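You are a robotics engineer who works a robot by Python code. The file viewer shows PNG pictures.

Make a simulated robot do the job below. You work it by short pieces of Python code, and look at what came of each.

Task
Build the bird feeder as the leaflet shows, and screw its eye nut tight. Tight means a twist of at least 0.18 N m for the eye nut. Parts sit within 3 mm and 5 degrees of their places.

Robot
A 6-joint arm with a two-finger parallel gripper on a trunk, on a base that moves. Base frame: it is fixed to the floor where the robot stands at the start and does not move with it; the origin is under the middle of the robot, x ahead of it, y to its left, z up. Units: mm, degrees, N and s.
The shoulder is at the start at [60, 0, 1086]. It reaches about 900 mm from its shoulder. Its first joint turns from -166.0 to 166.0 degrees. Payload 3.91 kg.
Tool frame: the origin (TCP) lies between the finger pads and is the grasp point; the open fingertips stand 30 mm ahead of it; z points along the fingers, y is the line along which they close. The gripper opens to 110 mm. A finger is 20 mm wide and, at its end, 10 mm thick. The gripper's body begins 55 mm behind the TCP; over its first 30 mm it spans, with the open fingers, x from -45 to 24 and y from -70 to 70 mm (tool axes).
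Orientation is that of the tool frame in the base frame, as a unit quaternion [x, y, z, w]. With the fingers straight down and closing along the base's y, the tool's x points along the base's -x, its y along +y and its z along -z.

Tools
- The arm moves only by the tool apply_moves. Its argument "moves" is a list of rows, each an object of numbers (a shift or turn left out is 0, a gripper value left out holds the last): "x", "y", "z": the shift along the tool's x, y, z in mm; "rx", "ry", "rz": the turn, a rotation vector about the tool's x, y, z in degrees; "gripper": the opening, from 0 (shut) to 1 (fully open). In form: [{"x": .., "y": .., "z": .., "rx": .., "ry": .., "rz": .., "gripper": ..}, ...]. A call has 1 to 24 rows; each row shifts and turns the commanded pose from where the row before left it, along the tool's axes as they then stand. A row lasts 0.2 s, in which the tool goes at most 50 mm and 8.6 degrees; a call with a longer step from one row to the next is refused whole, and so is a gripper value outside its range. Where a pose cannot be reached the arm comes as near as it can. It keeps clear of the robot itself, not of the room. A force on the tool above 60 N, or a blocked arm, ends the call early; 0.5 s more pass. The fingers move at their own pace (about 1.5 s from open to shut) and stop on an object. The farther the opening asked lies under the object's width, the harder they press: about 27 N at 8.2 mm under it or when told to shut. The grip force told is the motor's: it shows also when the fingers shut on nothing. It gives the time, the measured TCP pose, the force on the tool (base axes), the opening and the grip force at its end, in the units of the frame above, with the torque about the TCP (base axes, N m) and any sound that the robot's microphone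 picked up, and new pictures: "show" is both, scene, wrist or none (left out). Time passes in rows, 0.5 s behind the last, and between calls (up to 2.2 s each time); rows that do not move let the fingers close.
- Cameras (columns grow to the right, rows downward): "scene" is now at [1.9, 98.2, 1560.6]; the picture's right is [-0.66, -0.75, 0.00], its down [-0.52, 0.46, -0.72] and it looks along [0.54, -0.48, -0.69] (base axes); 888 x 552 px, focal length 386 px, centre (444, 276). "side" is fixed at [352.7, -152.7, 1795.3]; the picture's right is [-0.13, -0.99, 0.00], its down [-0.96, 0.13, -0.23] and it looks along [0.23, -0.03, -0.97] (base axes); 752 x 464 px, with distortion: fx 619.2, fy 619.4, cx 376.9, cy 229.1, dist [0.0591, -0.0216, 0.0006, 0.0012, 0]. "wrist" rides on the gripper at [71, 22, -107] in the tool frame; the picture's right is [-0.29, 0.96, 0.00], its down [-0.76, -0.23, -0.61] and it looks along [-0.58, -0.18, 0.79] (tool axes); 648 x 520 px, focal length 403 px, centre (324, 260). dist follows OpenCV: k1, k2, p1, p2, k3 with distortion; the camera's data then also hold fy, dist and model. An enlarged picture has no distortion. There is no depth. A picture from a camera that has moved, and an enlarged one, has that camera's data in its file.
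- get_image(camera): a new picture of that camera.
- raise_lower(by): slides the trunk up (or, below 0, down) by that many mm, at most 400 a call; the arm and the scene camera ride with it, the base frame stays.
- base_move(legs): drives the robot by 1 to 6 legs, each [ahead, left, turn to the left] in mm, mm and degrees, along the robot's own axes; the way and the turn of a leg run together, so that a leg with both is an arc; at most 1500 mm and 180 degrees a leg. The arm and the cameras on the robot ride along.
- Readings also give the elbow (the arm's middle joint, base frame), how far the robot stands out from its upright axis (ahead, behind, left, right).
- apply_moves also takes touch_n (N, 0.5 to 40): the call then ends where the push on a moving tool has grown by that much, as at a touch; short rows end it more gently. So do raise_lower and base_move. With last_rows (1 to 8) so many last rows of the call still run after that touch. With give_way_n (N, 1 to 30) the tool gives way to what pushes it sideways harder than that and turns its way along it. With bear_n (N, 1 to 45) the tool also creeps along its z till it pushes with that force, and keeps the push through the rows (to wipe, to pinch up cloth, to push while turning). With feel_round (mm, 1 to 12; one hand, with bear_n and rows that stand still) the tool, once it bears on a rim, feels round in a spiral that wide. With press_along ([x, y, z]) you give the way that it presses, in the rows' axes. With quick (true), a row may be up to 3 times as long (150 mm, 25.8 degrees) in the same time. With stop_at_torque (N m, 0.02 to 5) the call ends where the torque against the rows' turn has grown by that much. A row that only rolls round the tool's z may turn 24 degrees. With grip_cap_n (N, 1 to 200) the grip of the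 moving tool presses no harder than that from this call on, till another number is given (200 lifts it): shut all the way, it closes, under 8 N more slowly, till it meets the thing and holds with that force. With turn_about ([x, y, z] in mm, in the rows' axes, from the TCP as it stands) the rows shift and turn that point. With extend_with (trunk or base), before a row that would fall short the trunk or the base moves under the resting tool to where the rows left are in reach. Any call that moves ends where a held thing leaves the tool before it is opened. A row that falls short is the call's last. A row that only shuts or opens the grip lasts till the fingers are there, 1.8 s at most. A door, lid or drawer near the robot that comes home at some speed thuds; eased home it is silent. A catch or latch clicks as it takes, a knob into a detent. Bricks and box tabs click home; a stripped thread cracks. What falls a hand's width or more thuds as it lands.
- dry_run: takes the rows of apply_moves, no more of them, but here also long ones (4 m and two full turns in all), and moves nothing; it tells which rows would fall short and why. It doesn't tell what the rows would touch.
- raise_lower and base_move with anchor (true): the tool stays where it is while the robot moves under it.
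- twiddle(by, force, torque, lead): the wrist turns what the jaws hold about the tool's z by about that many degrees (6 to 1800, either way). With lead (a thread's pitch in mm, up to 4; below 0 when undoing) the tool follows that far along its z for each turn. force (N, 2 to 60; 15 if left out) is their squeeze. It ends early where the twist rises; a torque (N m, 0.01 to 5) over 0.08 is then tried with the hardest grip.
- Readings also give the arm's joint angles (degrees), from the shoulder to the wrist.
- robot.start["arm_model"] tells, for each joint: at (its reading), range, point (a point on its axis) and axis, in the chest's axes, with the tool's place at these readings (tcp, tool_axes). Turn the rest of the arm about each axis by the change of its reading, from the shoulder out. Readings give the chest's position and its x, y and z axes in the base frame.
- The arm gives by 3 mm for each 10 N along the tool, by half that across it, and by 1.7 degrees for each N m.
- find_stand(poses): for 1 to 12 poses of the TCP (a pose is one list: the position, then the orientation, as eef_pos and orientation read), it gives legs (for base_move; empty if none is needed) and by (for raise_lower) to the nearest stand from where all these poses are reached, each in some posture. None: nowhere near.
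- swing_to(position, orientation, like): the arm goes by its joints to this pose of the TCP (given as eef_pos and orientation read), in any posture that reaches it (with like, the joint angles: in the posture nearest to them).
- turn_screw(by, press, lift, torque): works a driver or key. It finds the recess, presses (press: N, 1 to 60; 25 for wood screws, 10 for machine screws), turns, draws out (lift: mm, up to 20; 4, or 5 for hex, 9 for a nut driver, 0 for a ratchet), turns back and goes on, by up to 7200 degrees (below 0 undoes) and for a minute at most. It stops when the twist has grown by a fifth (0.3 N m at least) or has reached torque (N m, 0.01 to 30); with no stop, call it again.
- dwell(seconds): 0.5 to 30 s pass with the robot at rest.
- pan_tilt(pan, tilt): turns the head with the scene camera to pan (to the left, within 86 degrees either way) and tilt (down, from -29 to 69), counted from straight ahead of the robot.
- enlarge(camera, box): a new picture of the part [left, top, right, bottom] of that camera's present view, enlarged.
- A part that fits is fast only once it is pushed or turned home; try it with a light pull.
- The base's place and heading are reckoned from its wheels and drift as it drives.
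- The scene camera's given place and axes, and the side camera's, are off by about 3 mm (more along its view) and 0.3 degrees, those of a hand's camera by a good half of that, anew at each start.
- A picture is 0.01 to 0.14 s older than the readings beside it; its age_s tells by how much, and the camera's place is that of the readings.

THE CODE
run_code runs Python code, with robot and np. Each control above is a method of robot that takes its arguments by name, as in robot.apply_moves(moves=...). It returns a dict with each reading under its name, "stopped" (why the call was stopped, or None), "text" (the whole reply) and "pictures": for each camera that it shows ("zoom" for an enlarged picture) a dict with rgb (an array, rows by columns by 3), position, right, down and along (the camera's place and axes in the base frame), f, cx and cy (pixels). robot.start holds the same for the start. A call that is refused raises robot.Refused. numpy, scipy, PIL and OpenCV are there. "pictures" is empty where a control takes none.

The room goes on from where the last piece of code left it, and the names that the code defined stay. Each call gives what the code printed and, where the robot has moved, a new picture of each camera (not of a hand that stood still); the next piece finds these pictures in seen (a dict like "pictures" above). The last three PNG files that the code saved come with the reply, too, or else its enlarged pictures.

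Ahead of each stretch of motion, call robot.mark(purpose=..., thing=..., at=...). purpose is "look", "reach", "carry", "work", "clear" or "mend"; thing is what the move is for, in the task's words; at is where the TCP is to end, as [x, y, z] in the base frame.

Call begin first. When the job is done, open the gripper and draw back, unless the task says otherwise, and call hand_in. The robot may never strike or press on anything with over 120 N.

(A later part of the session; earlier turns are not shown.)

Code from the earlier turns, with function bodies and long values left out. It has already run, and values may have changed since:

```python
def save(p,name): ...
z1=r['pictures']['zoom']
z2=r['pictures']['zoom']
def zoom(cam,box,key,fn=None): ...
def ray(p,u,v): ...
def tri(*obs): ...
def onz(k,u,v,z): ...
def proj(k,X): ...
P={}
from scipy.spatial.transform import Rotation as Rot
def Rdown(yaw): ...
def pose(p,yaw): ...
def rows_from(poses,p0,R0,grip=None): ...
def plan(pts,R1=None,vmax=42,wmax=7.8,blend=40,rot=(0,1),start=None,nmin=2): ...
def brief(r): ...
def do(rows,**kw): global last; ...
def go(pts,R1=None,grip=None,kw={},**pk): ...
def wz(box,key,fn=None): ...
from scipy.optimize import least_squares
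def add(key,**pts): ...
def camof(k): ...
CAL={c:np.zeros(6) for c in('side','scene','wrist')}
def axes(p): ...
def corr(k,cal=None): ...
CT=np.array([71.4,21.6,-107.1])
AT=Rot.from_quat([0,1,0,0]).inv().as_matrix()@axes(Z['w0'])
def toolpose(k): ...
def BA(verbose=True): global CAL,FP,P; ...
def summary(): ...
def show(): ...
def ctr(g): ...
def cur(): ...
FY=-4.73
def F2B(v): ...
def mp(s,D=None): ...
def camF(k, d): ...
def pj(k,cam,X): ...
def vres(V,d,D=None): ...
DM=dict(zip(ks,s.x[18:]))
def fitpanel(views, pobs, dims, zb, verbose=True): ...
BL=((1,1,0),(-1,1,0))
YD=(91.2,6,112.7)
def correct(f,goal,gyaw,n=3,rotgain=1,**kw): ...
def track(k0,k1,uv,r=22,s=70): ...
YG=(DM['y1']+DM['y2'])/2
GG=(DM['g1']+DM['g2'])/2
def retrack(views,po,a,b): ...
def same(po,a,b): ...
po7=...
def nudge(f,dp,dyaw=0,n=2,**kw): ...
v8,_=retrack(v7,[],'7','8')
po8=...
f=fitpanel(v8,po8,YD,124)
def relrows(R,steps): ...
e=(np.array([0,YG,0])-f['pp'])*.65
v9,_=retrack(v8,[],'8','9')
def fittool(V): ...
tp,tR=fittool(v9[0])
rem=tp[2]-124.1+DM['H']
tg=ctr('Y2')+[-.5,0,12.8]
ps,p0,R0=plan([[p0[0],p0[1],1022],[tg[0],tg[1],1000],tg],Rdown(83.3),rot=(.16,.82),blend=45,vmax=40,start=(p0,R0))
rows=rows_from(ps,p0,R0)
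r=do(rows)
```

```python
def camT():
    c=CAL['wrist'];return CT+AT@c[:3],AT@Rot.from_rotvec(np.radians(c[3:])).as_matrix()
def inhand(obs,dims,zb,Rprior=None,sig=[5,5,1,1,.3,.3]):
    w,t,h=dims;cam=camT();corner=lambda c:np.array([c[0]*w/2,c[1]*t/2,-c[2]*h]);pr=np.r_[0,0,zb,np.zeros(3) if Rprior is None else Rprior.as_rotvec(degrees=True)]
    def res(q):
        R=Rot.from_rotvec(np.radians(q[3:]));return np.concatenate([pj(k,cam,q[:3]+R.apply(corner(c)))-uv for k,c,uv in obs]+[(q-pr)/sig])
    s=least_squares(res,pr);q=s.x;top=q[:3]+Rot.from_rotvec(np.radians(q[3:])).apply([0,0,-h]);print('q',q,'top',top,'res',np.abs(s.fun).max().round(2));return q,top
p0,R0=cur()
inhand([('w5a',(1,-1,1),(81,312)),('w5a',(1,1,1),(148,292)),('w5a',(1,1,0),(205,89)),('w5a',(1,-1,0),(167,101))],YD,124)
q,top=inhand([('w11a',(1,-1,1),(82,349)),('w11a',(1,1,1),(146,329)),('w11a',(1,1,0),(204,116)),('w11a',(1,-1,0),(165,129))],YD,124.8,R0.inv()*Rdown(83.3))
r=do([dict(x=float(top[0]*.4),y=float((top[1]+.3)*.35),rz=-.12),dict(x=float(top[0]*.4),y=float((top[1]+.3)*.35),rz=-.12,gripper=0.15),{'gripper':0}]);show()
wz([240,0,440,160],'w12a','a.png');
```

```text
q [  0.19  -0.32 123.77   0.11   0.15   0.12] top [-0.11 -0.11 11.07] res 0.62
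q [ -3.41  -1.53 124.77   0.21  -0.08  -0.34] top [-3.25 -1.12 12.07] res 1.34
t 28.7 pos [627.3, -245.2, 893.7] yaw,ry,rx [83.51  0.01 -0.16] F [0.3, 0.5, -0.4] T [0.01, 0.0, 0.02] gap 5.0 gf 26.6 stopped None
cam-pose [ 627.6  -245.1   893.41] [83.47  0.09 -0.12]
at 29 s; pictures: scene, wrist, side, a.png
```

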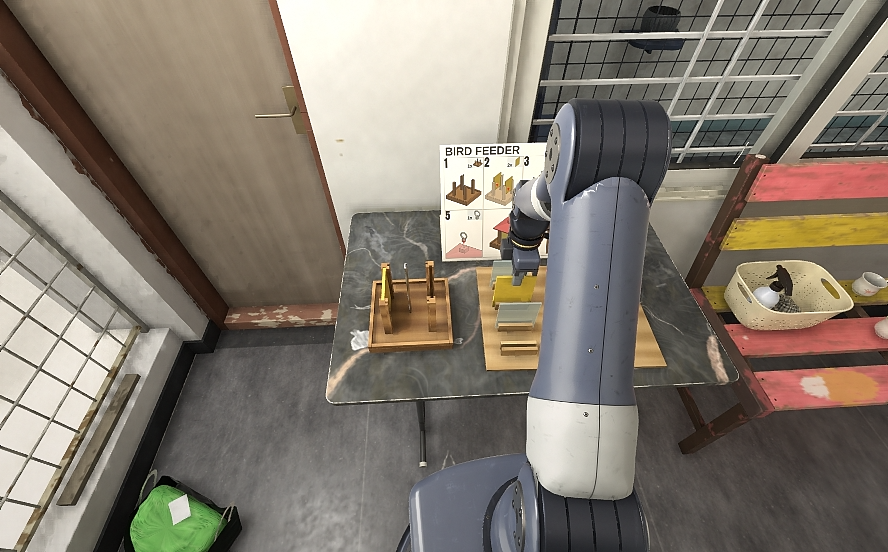

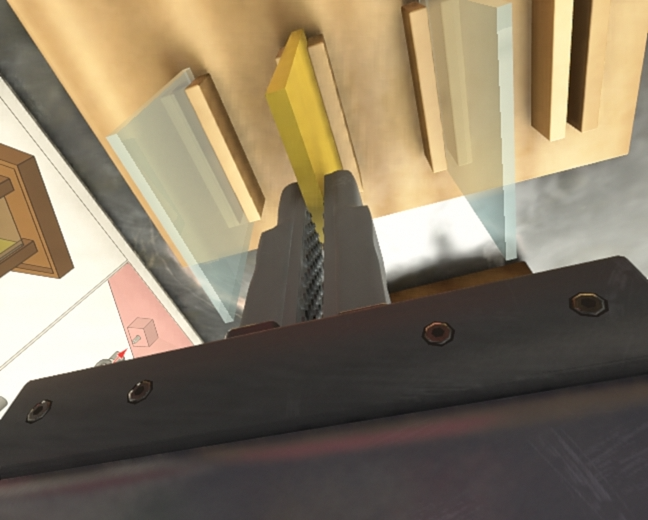

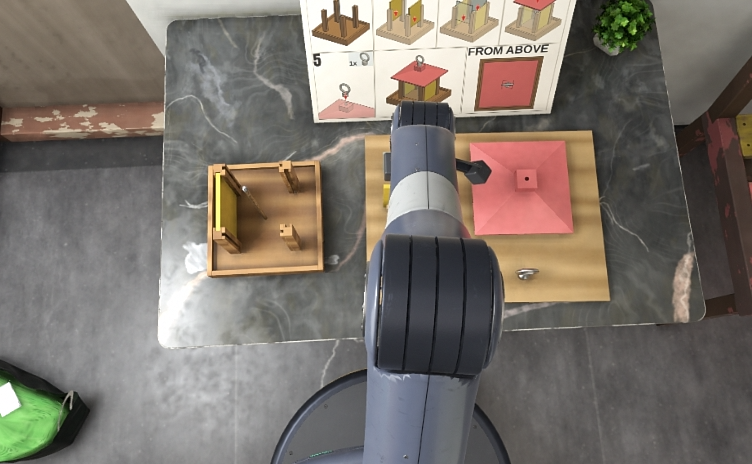

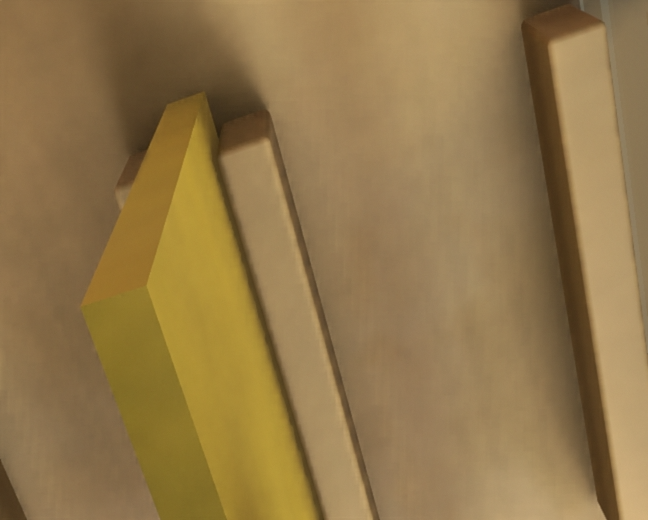

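```python
q,top=inhand([('w12a',(1,-1,1),(81,306)),('w12a',(1,1,1),(147,286)),('w12a',(1,1,0),(205,91)),('w12a',(1,-1,0),(167,104))],YD,125)
p0,R0=cur()
tg=F2B([-1,-YG-1,q[2]+5])
robot.mark(purpose='carry',thing='second yellow panel',at=F2B([0,-YG,10.4]).tolist())
ps,p0,R0=plan([[p0[0],p0[1],1052],[tg[0],tg[1],1052],tg+[0,0,3]],Rdown(FY),rot=(.3,.88),blend=45,vmax=36,start=(p0,R0))
ps+=[(tg+[0,0,1],ps[-1][1]),(tg,ps[-1][1])]
rows=rows_from(ps,p0,R0);print(len(rows));print(np.array([p for p,_ in ps]))
assert len(rows)<=24
r=do(rows);show();print(tg)
wz([250,0,370,96],'w13a','a.png')
wz([300,0,580,225],'w13b','b.png')
zoom('scene',[375,235,455,315],'c13','c.png');
```

```text
q [ -0.28  -0.54 124.98   0.16  -0.16   0.07] top [ 0.03 -0.22 12.28] res 0.62
24
[[ 627.6  -245.1   898.43]
 [ 627.6  -245.1   910.63]
 [ 627.6  -245.1   928.58]
 [ 627.6  -245.1   946.52]
 [ 627.6  -245.1   964.46]
 [ 627.6  -245.1   982.41]
 [ 627.6  -245.1  1000.35]
 [ 627.62 -244.19 1018.24]
 [ 627.71 -238.29 1035.02]
 [ 627.93 -225.14 1046.86]
 [ 628.21 -207.95 1051.62]
 [ 628.5  -190.02 1052.  ]
 [ 628.79 -172.08 1052.  ]
 [ 629.08 -154.14 1052.  ]
 [ 629.37 -136.2  1052.  ]
 [ 629.66 -118.26 1052.  ]
 [ 629.95 -100.32 1052.  ]
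 [ 630.24  -82.39 1051.48]
 [ 630.53  -64.69 1048.76]
 [ 630.71  -53.44 1039.54]
 [ 630.71  -53.38 1029.97]
 [ 630.71  -53.38 1026.38]
 [ 630.71  -53.38 1024.38]
 [ 630.71  -53.38 1023.38]]
t 33.8 pos [630.7, -53.1, 1022.9] yaw,ry,rx [-4.93  0.12 -0.11] F [-0.6, 0.6, -0.3] T [0.01, -0.01, -0.02] gap 5.0 gf 27.2 stopped None
cam-pose [ 630.86  -53.21 1023.59] [-4.95  0.05 -0.11]
[ 630.71  -53.38 1023.38]
at 34 s; pictures: scene, wrist, side, a.png, b.png, c.png
```

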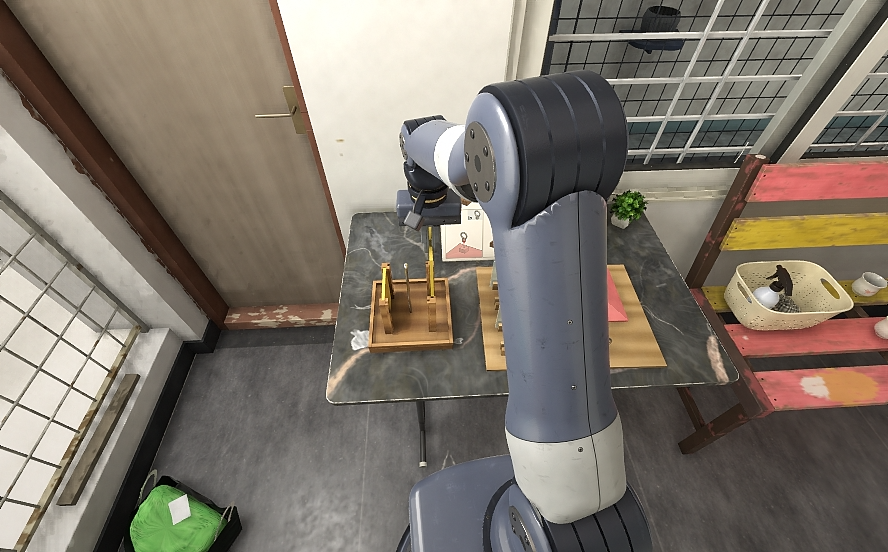

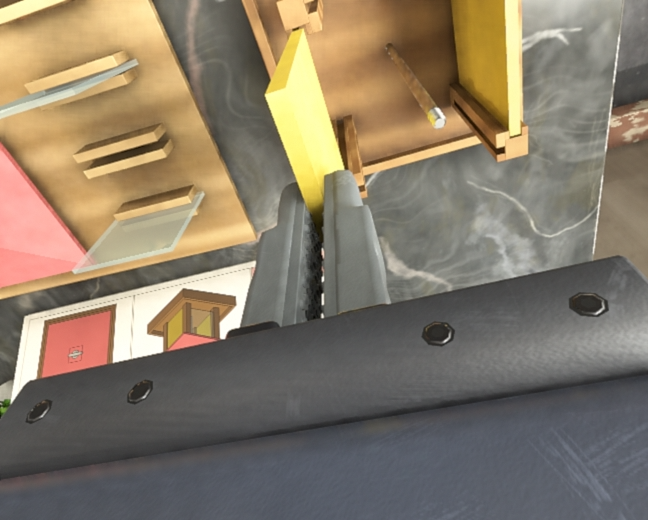

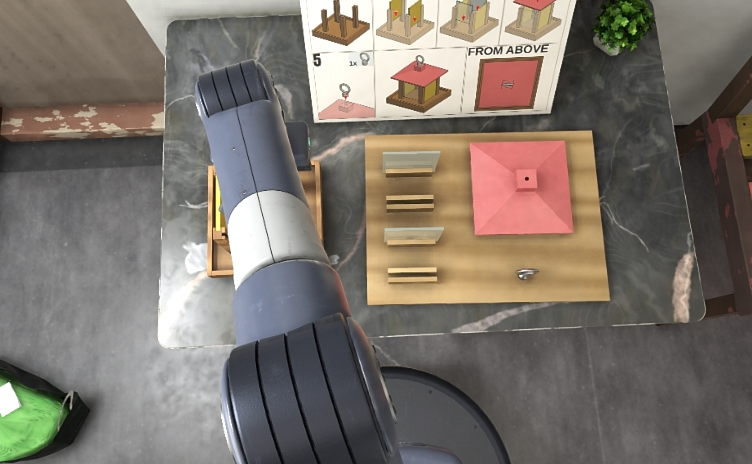

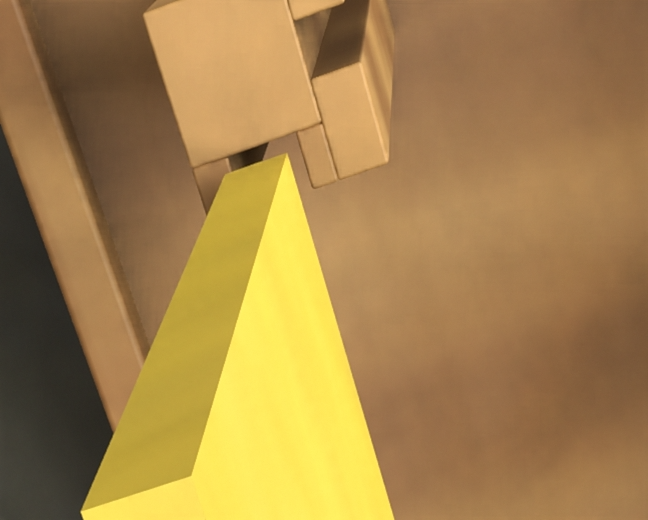

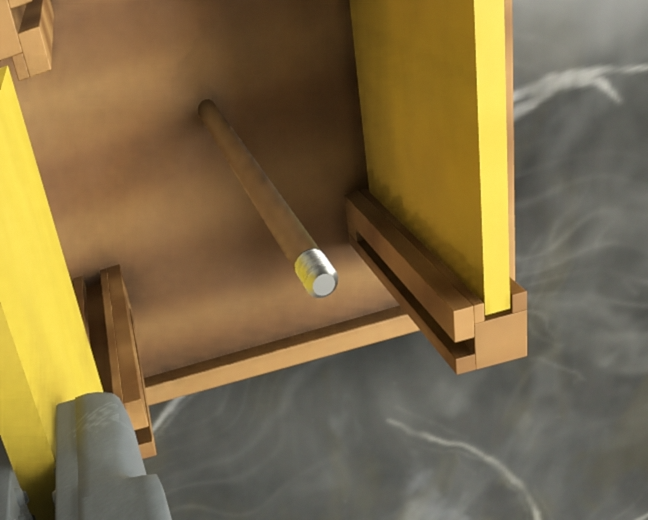

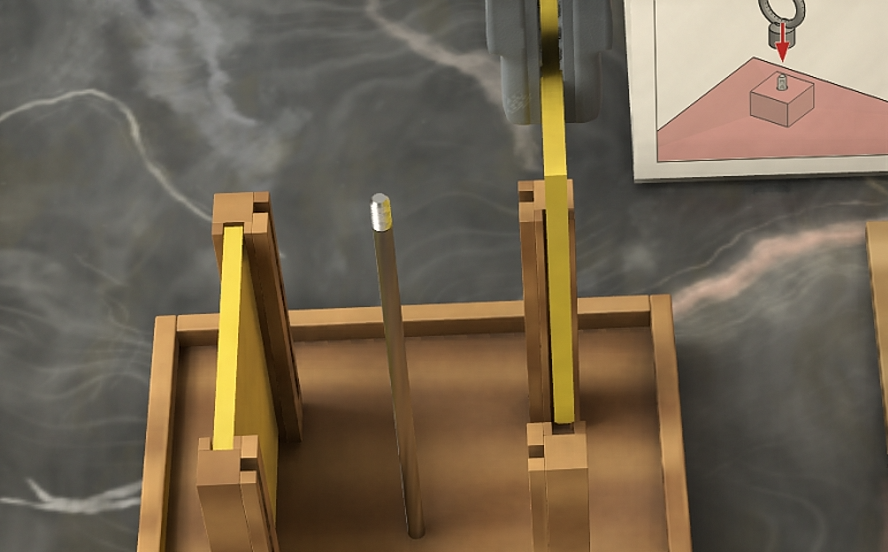

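```python
V13w=[('w13a',{'-o,-o,0':(143,14),'-c,-o,0':(191,168),'-c,-y2,0':(227,157),'-c,-y1,0':(297,133),'-c,-c,0':(322,124),'-e,-y1,0':(313,189),'-e,-c,0':(339,180),'-e,-e,0':(389,163),'-g1,-e,0':(361,63),'-g1,-c,0':(310,79),'-g2,-c,0':(294,21)}),
('w13b',{'o,o,0':(527,356),'e,o,0':(526,290),'o,e,0':(457,374),'e,e,0':(453,310),'c,c,0':(474,323),'0,0,rod':(323.5,284),'o,-e,0':(156,455),'e,-e,-H':(119,265)})]
V13c=[('c13',{'-o,o,0':(196,487),'-e,o,0':(198,438),'-e,e,0':(257,435),'-o,e,0':(256,483),'-o,-o,0':(587,468),'-e,-o,0':(585,420),'-e,-e,0':(527,423),'-o,-e,0':(528,471),'o,-o,0':(572,179),'o,-e,0':(518,181),'e,-e,0':(519,221),'o,e,0':(268,191),'o,o,0':(213,194),'0,0,rod':(380,197.5)})]
po13=[(0,'w13a',(1,-1,0),(225,174)),(0,'w13a',(1,1,0),(287,153)),(0,'w13a',(1,1,1),(192,475)),(0,'w13a',(1,-1,1),(81,512)),(0,'w13a',BL,(395,520)),(0,'w13b',BL,(103,391)),
(1,'c13',(1,1,1),(545,177)),(1,'c13',(1,-1,1),(567,176)),(1,'c13',(1,1,0),(555,423)),(1,'c13',(1,-1,0),(574,422)),(1,'c13',((1,1,1),(-1,1,1)),(539,0)),(1,'c13',((1,-1,1),(-1,-1,1)),(558,0))]
f=fitpanel([V13w,V13c],po13,YD,125);print(-YG,f['fun'][-26:])
```

```text
rms 0.67 max 1.95 camcorr [ 0.36 -0.04 -0.2   0.27 -0.01 -0.14  0.65  0.95  0.21 -0.04  0.04 -0.06] 
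in hand [ -0.44  -0.44 125.52   0.15  -0.17  -0.14]
tool [ -0.38 -52.9  130.6 ] [-0.39 -0.05  0.16] 
panel bottom mid [  0.16 -53.     5.08] yaw,ry,rx [-0.25 -0.22  0.  ] ends [-45.44 -52.8    4.9 ] [ 45.76 -53.2    5.26]
-52.245441712604475 [ 0.69  0.25 -0.28 -0.2  -1.32  0.7   1.04 -0.86 -0.47  0.16 -0.28 -0.67 -0.28 -0.5  -0.37  0.31  0.28  0.5   1.13 -0.65 -0.15 -0.29  0.26  0.22
 -0.12 -0.34]
at 34 s; pictures: none, as the robot has not moved
```

```python
r=do(relrows(f['tR'],[[-.1,.6,-1.5,0,0,.15],[0,0,-1.5],[0,0,-1],[0,0,-.8],[0,0,-.8],[0,0,-1.2],[0,0,-1.5],[0,0,-2],[0,0,-2]]),touch_n=2.5)
if r['stopped'] is None:
    rem=5.08-12.3+DM['H']
    r=do(relrows(f['tR'],[[0,0,-(rem-3)/11]]*11+[[0,0,-1.2]]*5),touch_n=5)
wz([200,0,400,160],'w14a','a.png')
zoom('scene',[375,235,475,335],'c14','c.png');
```

```text
t 36.0 pos [630.9, -52.1, 1010.8] yaw,ry,rx [-4.81  0.   -0.  ] F [0.7, 0.8, -0.1] T [0.07, -0.05, 0.03] gap 5.0 gf 27.3 stopped None
t 41.5 pos [630.6, -53.4, 906.7] yaw,ry,rx [-4.93  0.   -0.  ] F [0.1, 1.2, -0.1] T [0.05, 0.0, 0.02] gap 5.0 gf 26.7 stopped stopped in row 15: the force on the tool changed by as much as was asked; the commanded pose now lies on the row's line, as far along as the tool got
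at 42 s; pictures: scene, wrist, side, a.png, c.png
```

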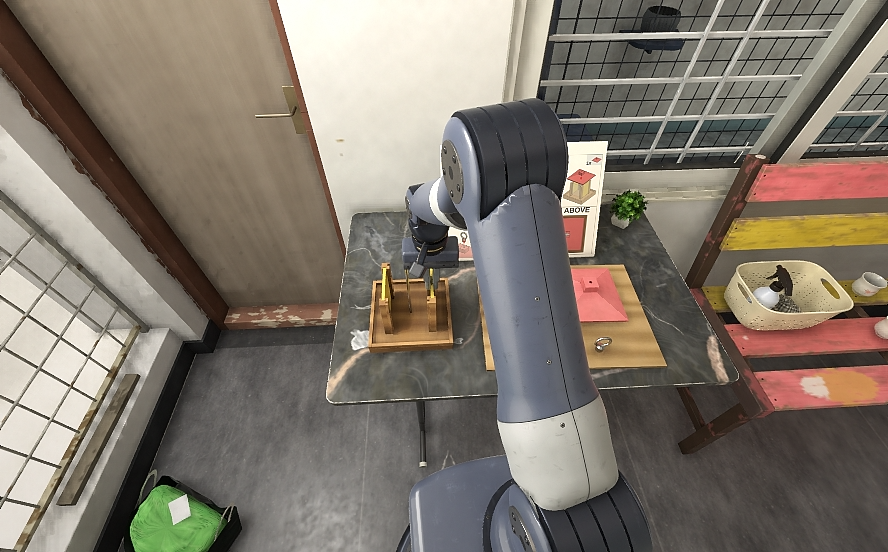

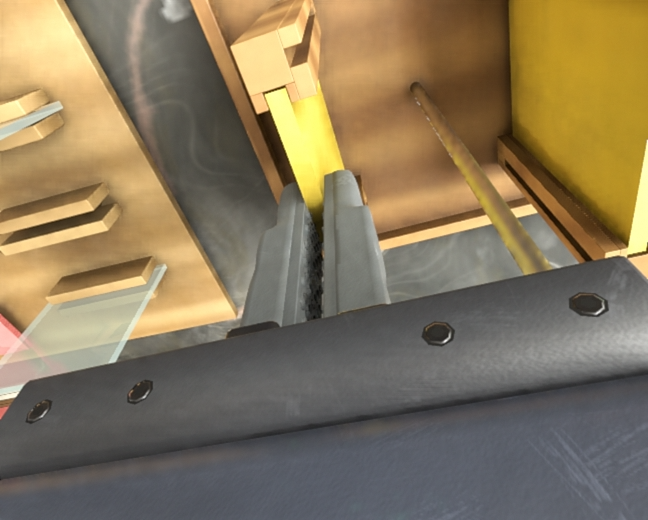

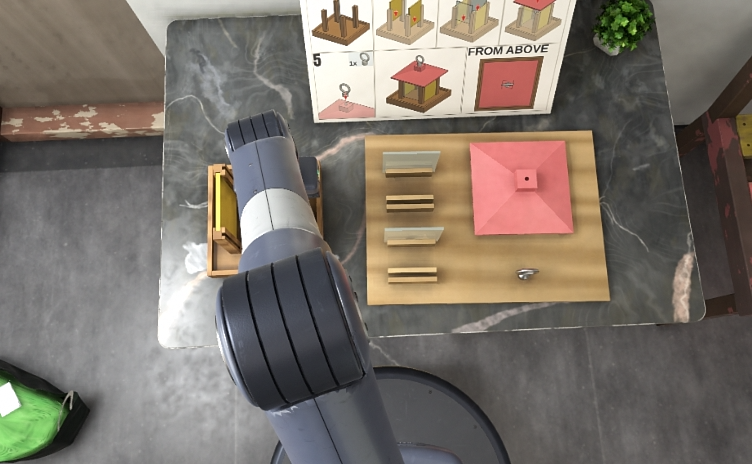

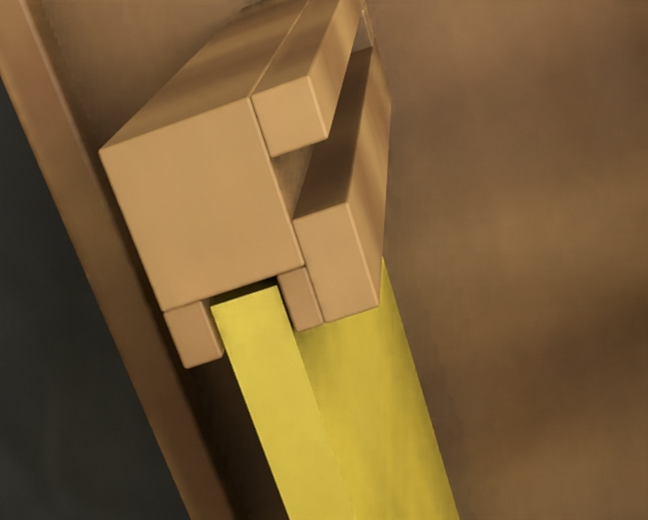

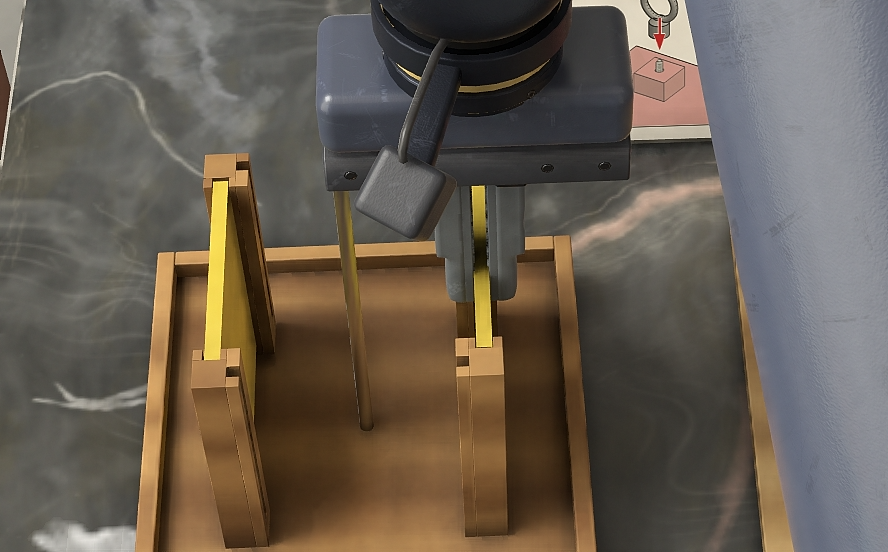

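```python
print('leaflet',tri((z2,62,323),('c2_leaf',100,535)),tri((z1,141,185),('c2_leaf',87,42)))
p0,R0=cur()
robot.mark(purpose='clear',thing='second yellow panel',at=(p0+[0,0,60]).tolist())
do([{'gripper':0.25}])
OFF=np.array([-.5,1.45,.2])
tg=ctr('G2')+OFF+[2.4,-.3,0];tg[2]=881.6
robot.mark(purpose='reach',thing='clear pane',at=tg.tolist())
p0,R0=cur()
ps,p0,R0=plan([[p0[0],p0[1],975],[tg[0],tg[1],960],tg+[0,0,3]],Rdown(83.35),rot=(.2,.82),blend=35,vmax=36,start=(p0,R0))
ps+=[(tg+[0,0,1],ps[-1][1]),(tg,ps[-1][1])]
rows=rows_from(ps,p0,R0);print(len(rows));print(np.array([p for p,_ in ps]))
assert len(rows)<=24
r=do(rows);show();print(tg)
wz([240,0,440,160],'w15a','a.png')
for k in ['G2_FR','G2_NR']: print(k,proj(corr('w15a'),P[k]))
zoom('side',[195,150,335,285],'s15','b.png');
```

```text
leaflet (array([ 807.57, -100.4 ,  758.93]), [1.28, 1.28]) (array([ 962.88, -113.2 , 1020.54]), [0.2, 0.2])
t 42.5 pos [631.1, -53.3, 906.3] yaw,ry,rx [-4.24  0.23 -0.11] F [-0.7, -0.9, -0.1] T [0.02, 0.03, -0.01] gap 27.6 gf 0.2 stopped None
23
[[ 630.77  -52.64  910.6 ]
 [ 630.77  -52.64  922.57]
 [ 630.77  -52.64  940.16]
 [ 631.61  -55.55  957.36]
 [ 634.92  -66.98  969.71]
 [ 639.71  -83.5   972.55]
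 [ 644.59 -100.36  971.41]
 [ 649.47 -117.21  970.14]
 [ 654.35 -134.06  968.88]
 [ 659.23 -150.92  967.61]
 [ 664.11 -167.77  966.34]
 [ 669.   -184.62  965.08]
 [ 673.88 -201.48  963.81]
 [ 678.76 -218.33  962.54]
 [ 683.5  -234.7   958.55]
 [ 687.1  -247.12  947.05]
 [ 688.47 -251.87  930.33]
 [ 688.54 -252.11  912.75]
 [ 688.54 -252.11  897.5 ]
 [ 688.54 -252.11  888.12]
 [ 688.54 -252.11  884.6 ]
 [ 688.54 -252.11  882.6 ]
 [ 688.54 -252.11  881.6 ]]
t 47.5 pos [686.2, -252.3, 881.3] yaw,ry,rx [83.35 -0.57  0.05] F [1.0, -0.3, 0.4] T [0.01, 0.01, -0.01] gap 27.6 gf 0.1 stopped None
cam-pose [ 685.74 -252.21  881.36] [83.28 -0.44  0.01]
[ 688.54 -252.11  881.6 ]
G2_FR [ 72.92 295.19]
G2_NR [118.82 283.62]
at 48 s; pictures: scene, wrist, side, a.png, b.png
```

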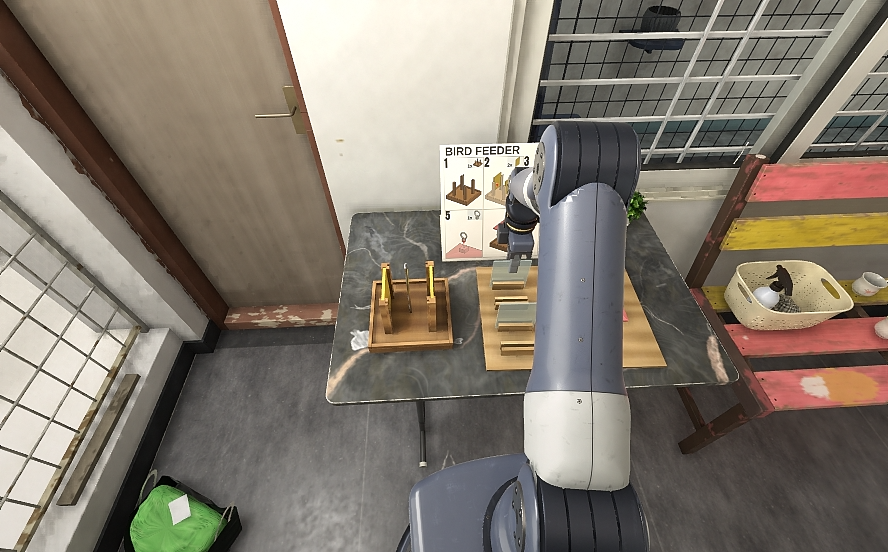

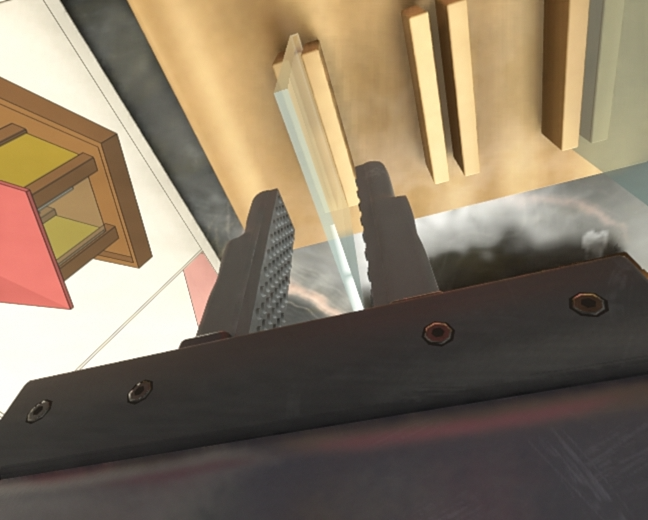

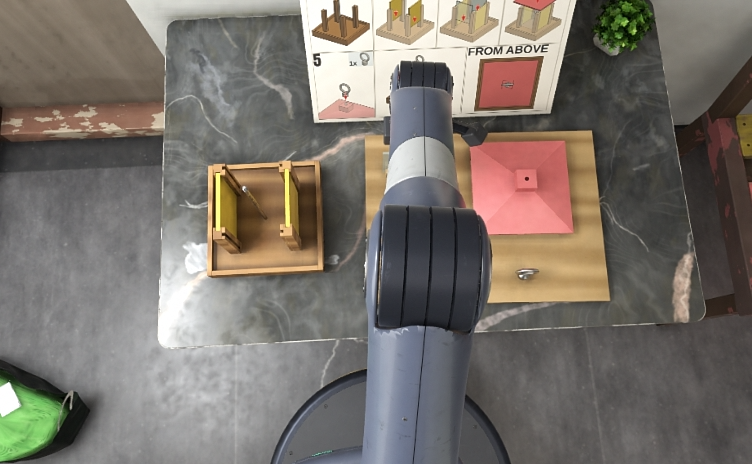

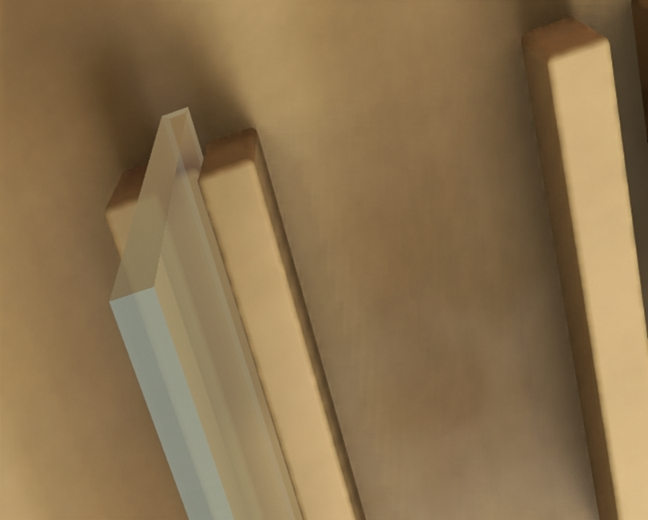

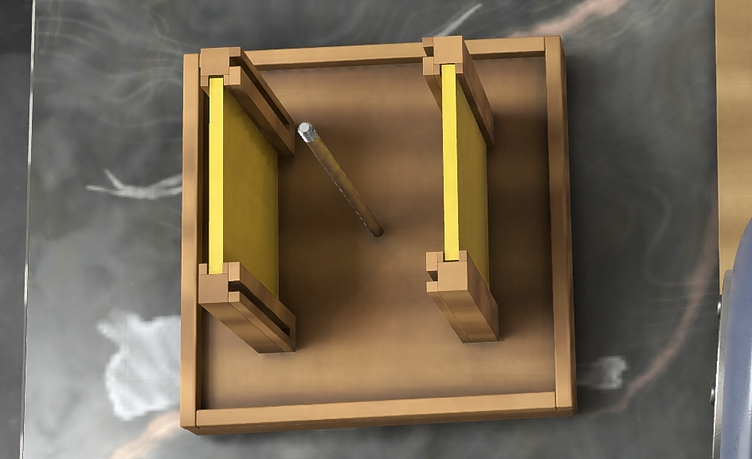

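```python
GD=(91.2,4,101.0)
p0,R0=cur()
q,top=inhand([('w15a',(1,-1,1),(109,300)),('w15a',(1,1,1),(154,287)),('w15a',(1,1,0),(188,107)),('w15a',(1,-1,0),(162,115))],GD,113.2,R0.inv()*Rdown(83.35),sig=[5,5,1,3,.3,.3])
b=p0+R0.apply(q[:3]+[0,.3+.4,0]);print('slot centre',b,'top',p0+R0.apply(top),'tool',p0)
d=(b-p0)*.75;d[2]=0;w=(Rdown(83.35)*R0.inv()).as_rotvec(degrees=True)*.7;print(d,w)
rows=relrows(R0,[np.r_[d,w]/2]*2);rows[1]['gripper']=.15
r=do(rows+[{'gripper':0}]);show()
wz([240,0,440,160],'w16a','a.png');
```

```text
q [ -0.12  -1.44 113.15   1.6    0.02   0.02] top [-0.15  1.38 12.19] res 0.76
slot centre [ 687.36 -252.16  768.22] top [ 684.48 -251.89  869.16] tool [ 685.74 -252.21  881.36]
[1.21 0.04 0.  ] [-0.01  0.31  0.05]
t 48.6 pos [688.2, -252.0, 881.8] yaw,ry,rx [83.35  0.32  0.02] F [-0.8, -0.5, 1.2] T [0.0, -0.02, 0.03] gap 3.0 gf 27.2 stopped None
cam-pose [ 688.52 -251.95  881.51] [83.31  0.29  0.07]
at 49 s; pictures: scene, wrist, side, a.png
```

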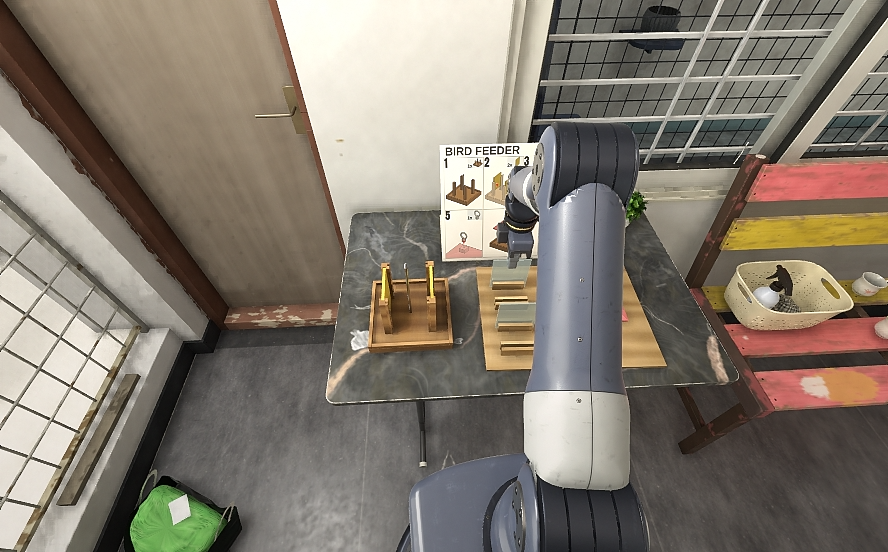

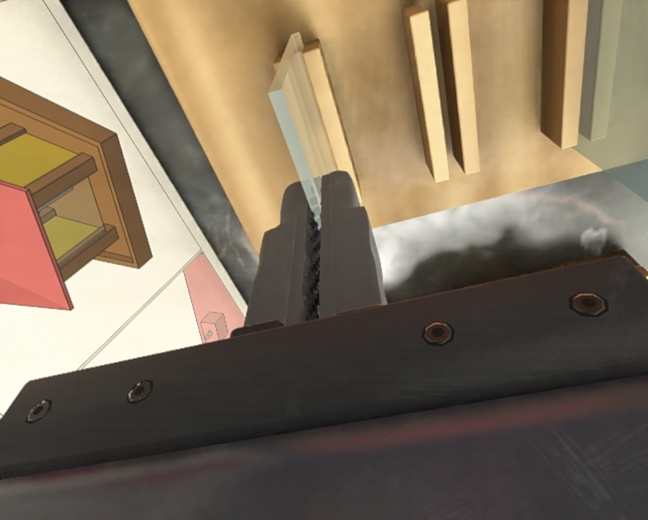

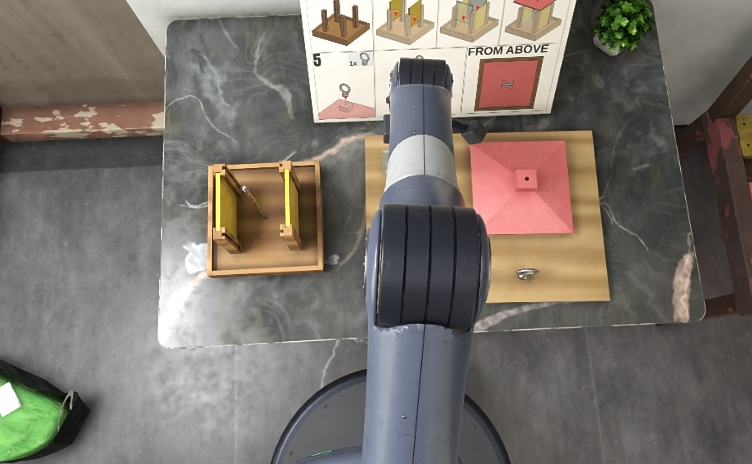

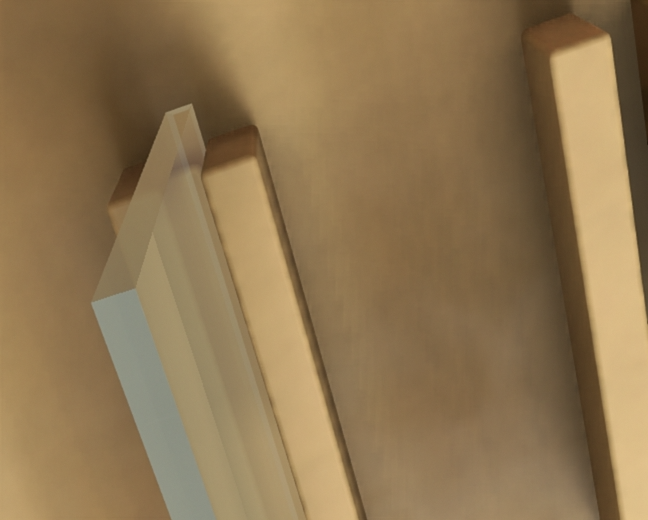

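```python
q,top=inhand([('w16a',(1,-1,1),(91,302)),('w16a',(1,1,1),(135,288)),('w16a',(1,1,0),(192,103)),('w16a',(1,-1,0),(166,111))],GD,113.3)
p0,R0=cur()
tg=F2B([GG-.3,.3,q[2]+5])
robot.mark(purpose='carry',thing='clear pane',at=F2B([GG,0,10.4]).tolist())
ps,p0,R0=plan([[p0[0]-.4,p0[1],1038],[tg[0],tg[1],1038],tg+[0,0,3]],Rdown(FY+90),rot=(.2,.8),blend=45,vmax=38,start=(p0,R0))
ps+=[(tg+[0,0,1],ps[-1][1]),(tg,ps[-1][1])]
rows=rows_from(ps,p0,R0);print(len(rows));print(np.array([p for p,_ in ps]))
dr=robot.dry_run(moves=rows)['text'];print(dr);assert 'every row' in dr
r=do(rows);show();print(tg)
wz([250,0,370,96],'w17a','a.png')
wz([300,0,580,225],'w17b','b.png')
zoom('scene',[365,205,455,305],'c17','c.png');
```

```text
q [  0.18  -0.72 113.28   0.29   0.01   0.03] top [ 0.17 -0.21 12.28] res 0.46
16
[[ 688.49 -251.95  891.27]
 [ 688.43 -251.95  914.97]
 [ 688.34 -251.95  949.82]
 [ 688.25 -251.95  984.67]
 [ 688.16 -246.5  1018.7 ]
 [ 688.09 -218.49 1037.04]
 [ 688.06 -183.7  1038.  ]
 [ 688.03 -148.84 1038.  ]
 [ 688.   -113.99 1038.  ]
 [ 687.97  -79.13 1038.  ]
 [ 687.94  -44.28 1037.94]
 [ 687.92  -14.33 1034.7 ]
 [ 687.91   -4.39 1021.65]
 [ 687.91   -4.39 1014.68]
 [ 687.91   -4.39 1012.68]
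 [ 687.91   -4.39 1011.68]]
every row is in reach
t 52.6 pos [688.1, -4.1, 1011.6] yaw,ry,rx [85.22 -0.16 -0.01] F [0.2, -0.2, -1.3] T [0.02, -0.04, 0.03] gap 2.6 gf 27.2 stopped None
cam-pose [ 688.1    -3.67 1011.6 ] [85.29 -0.26 -0.07]
[ 687.91   -4.39 1011.68]
at 53 s; pictures: scene, wrist, side, a.png, b.png, c.png
```

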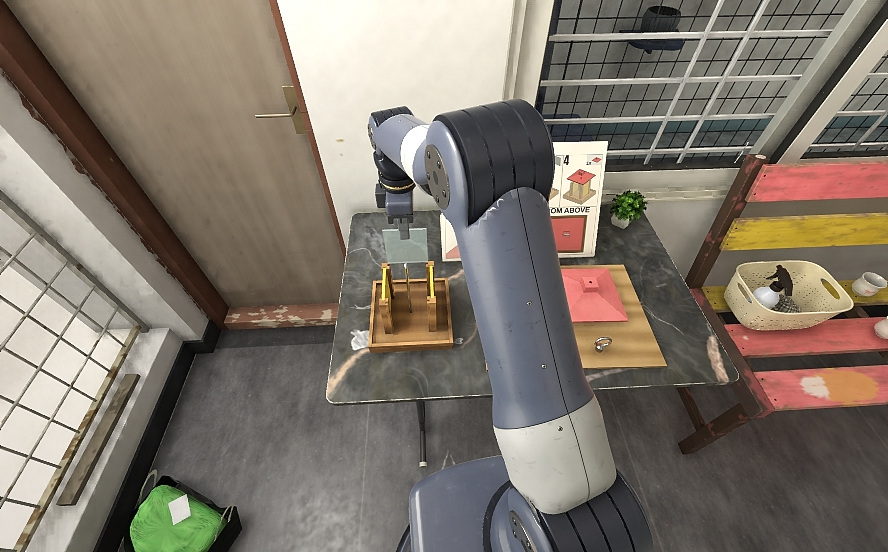

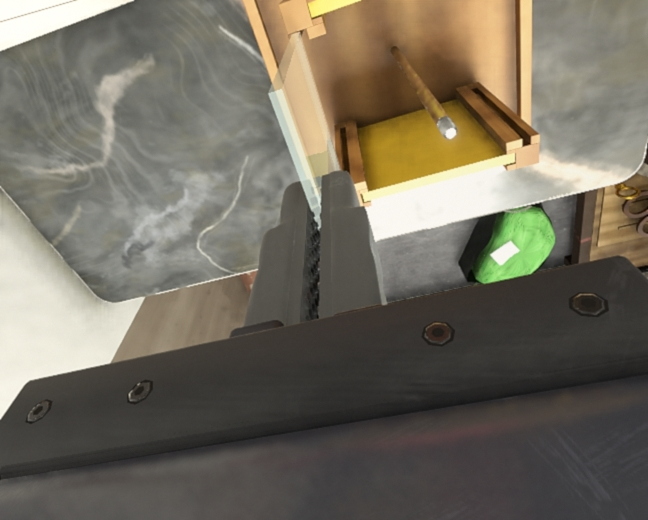

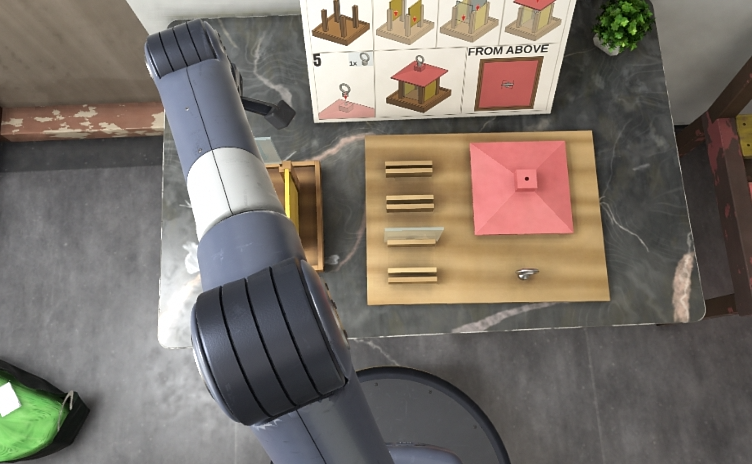

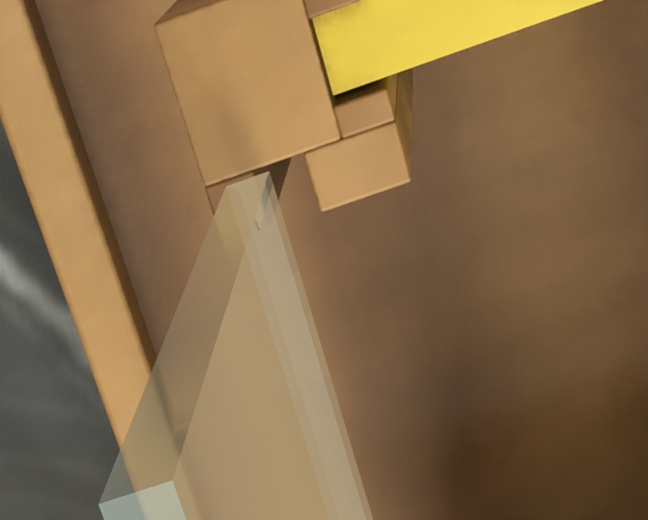

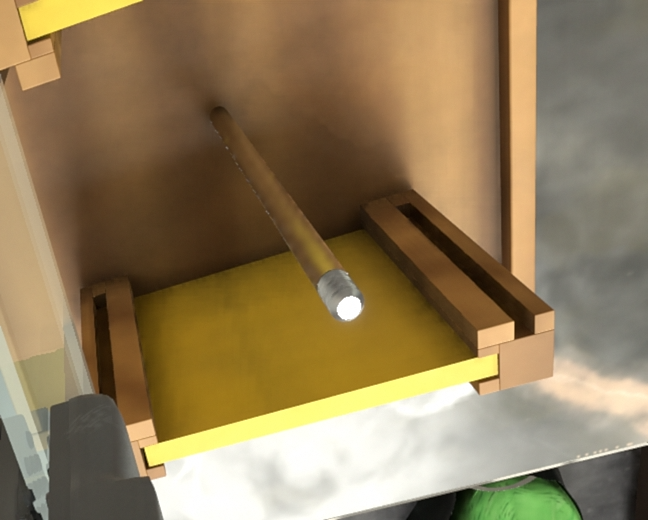

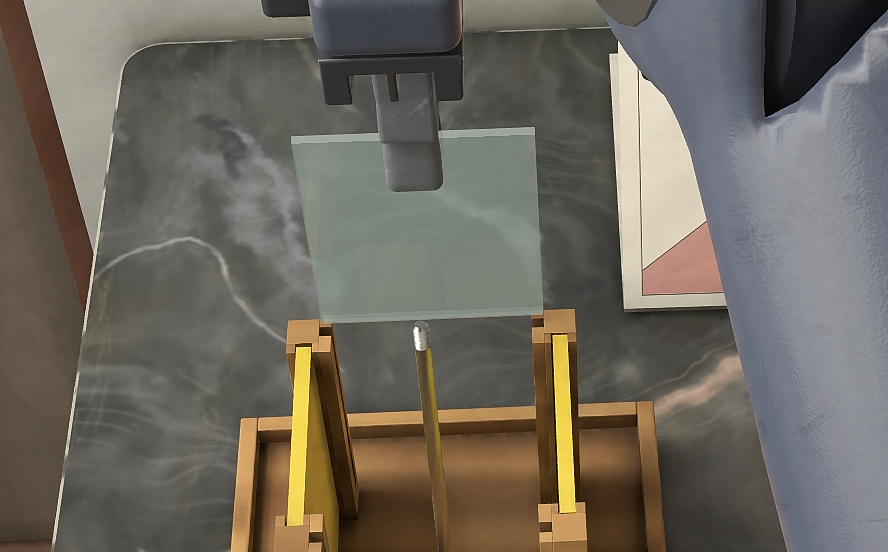

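```python
def z0(d): return {(k if k.count(',')==2 else k+',0'):v for k,v in d.items()}
V17w=[('w17a',z0({'o,-o':(155,23),'o,-c':(205,186),'g2,-c':(253,170),'g1,-c':(304,153),'c,-c':(341,140),'e,-c':(395,121),'e,-e':(410,181),'g1,-e':(322,211),'c,-y2':(309,19),'e,-y1':(386,89)})),
('w17b',z0({'-o,o':(553,375),'-o,e':(554,310),'-e,e':(476,330),'-e,o':(479,395),'0,0,rod':(349,308),'e,e':(153,418),'e,o':(166,475),'e,e,-H':(128,277),'-o,e,-H':(412,188)}))]
V17c=[('c17',z0({'o,o':(288,321),'o,-o':(575,309),'e,-o':(577,342),'e,-e':(533,344),'e,e':(331,353),'e,o':(287,355),'-e,o':(275,516),'-e,e':(322,514),'-e,-e':(538,504),'-e,-o':(584,502),'0,0,rod':(420,325)}))]
po17=[(0,'w17a',(1,-1,0),(225,186)),(0,'w17a',(1,1,0),(268,171)),(0,'w17a',(1,1,1),(173,480)),(0,'w17a',(1,-1,1),(98,504)),(0,'w17a',BL,(373,520)),(0,'w17b',BL,(96,392)),
(1,'c17',(-1,-1,1),(291,136)),(1,'c17',(1,-1,1),(535,127)),(1,'c17',(-1,1,0),(324,324)),(1,'c17',(1,1,0),(543,314))]
f=fitpanel([V17w,V17c],po17,GD,113.3);print(GG,f['fun'][-24:])
```

```text
rms 0.81 max 2.63 camcorr [ 2.15 -1.88  0.9   0.01  0.22 -0.24 -0.62 -0.37  0.13  0.   -0.04  0.05] 
in hand [  0.04  -0.39 113.93   0.19   0.03  -0.23]
tool [ 54.09  -0.51 119.03] [89.85 -0.16 -0.1 ] 
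panel bottom mid [54.81 -0.75  5.11] yaw,ry,rx [90.08 -0.35 -0.13] ends [ 54.87 -46.35   5.21] [54.75 44.85  5.  ]
52.25990234539282 [ 0.25 -0.09 -0.09 -0.13 -1.3   0.11  1.25 -0.1   0.08 -0.39  0.19  0.61 -0.16 -0.12 -2.63 -0.74  0.97 -0.32  0.01 -0.26  0.31  0.26  0.02 -0.57]
at 53 s; pictures: none, as the robot has not moved
```

```python
r=do(relrows(f['tR'],[[-1.1,.35,-1.2,0,0.05,0],[-.7,.25,-1.2,0,0.05,0],[0,0,-1]]))
wz([250,0,370,96],'w18a','a.png');wz([300,0,580,225],'w18b')
zoom('scene',[365,205,455,305],'c18','c.png')
def update(f,V):
    tp,tR=fittool(V);q=f['q'];pp=tp+tR.apply(q[:3]);pR=tR*Rot.from_rotvec(np.radians(q[3:]))
    print('panel',pp,(pR*Rdown(0).inv()).as_euler('zyx',degrees=True),'ends',pp+pR.apply([45.6,0,0]),pp+pR.apply([-45.6,0,0]))
    return dict(tp=tp,tR=tR,pp=pp,pR=pR,q=q)
v18,_=retrack([V17w],[],'17','18');f18=update(f,v18[0])
```

```text
t 53.5 pos [685.5, -3.9, 1007.6] yaw,ry,rx [85.22 -0.08 -0.08] F [-0.2, 0.5, -0.7] T [-0.04, -0.01, -0.02] gap 2.6 gf 27.2 stopped None
[('w18a', 5), ('w18b', 7)]
tool [ 51.51  -0.04 115.45] [89.88 -0.09 -0.1 ] [ 2.7   0.12  0.74  0.06  0.12 -0.15]
panel [52.09 -0.28  1.52] [90.1  -0.28 -0.13] ends [ 52.17 -45.88   1.62] [52.01 45.32  1.42]
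at 54 s; pictures: scene, wrist, side, a.png, c.png
```

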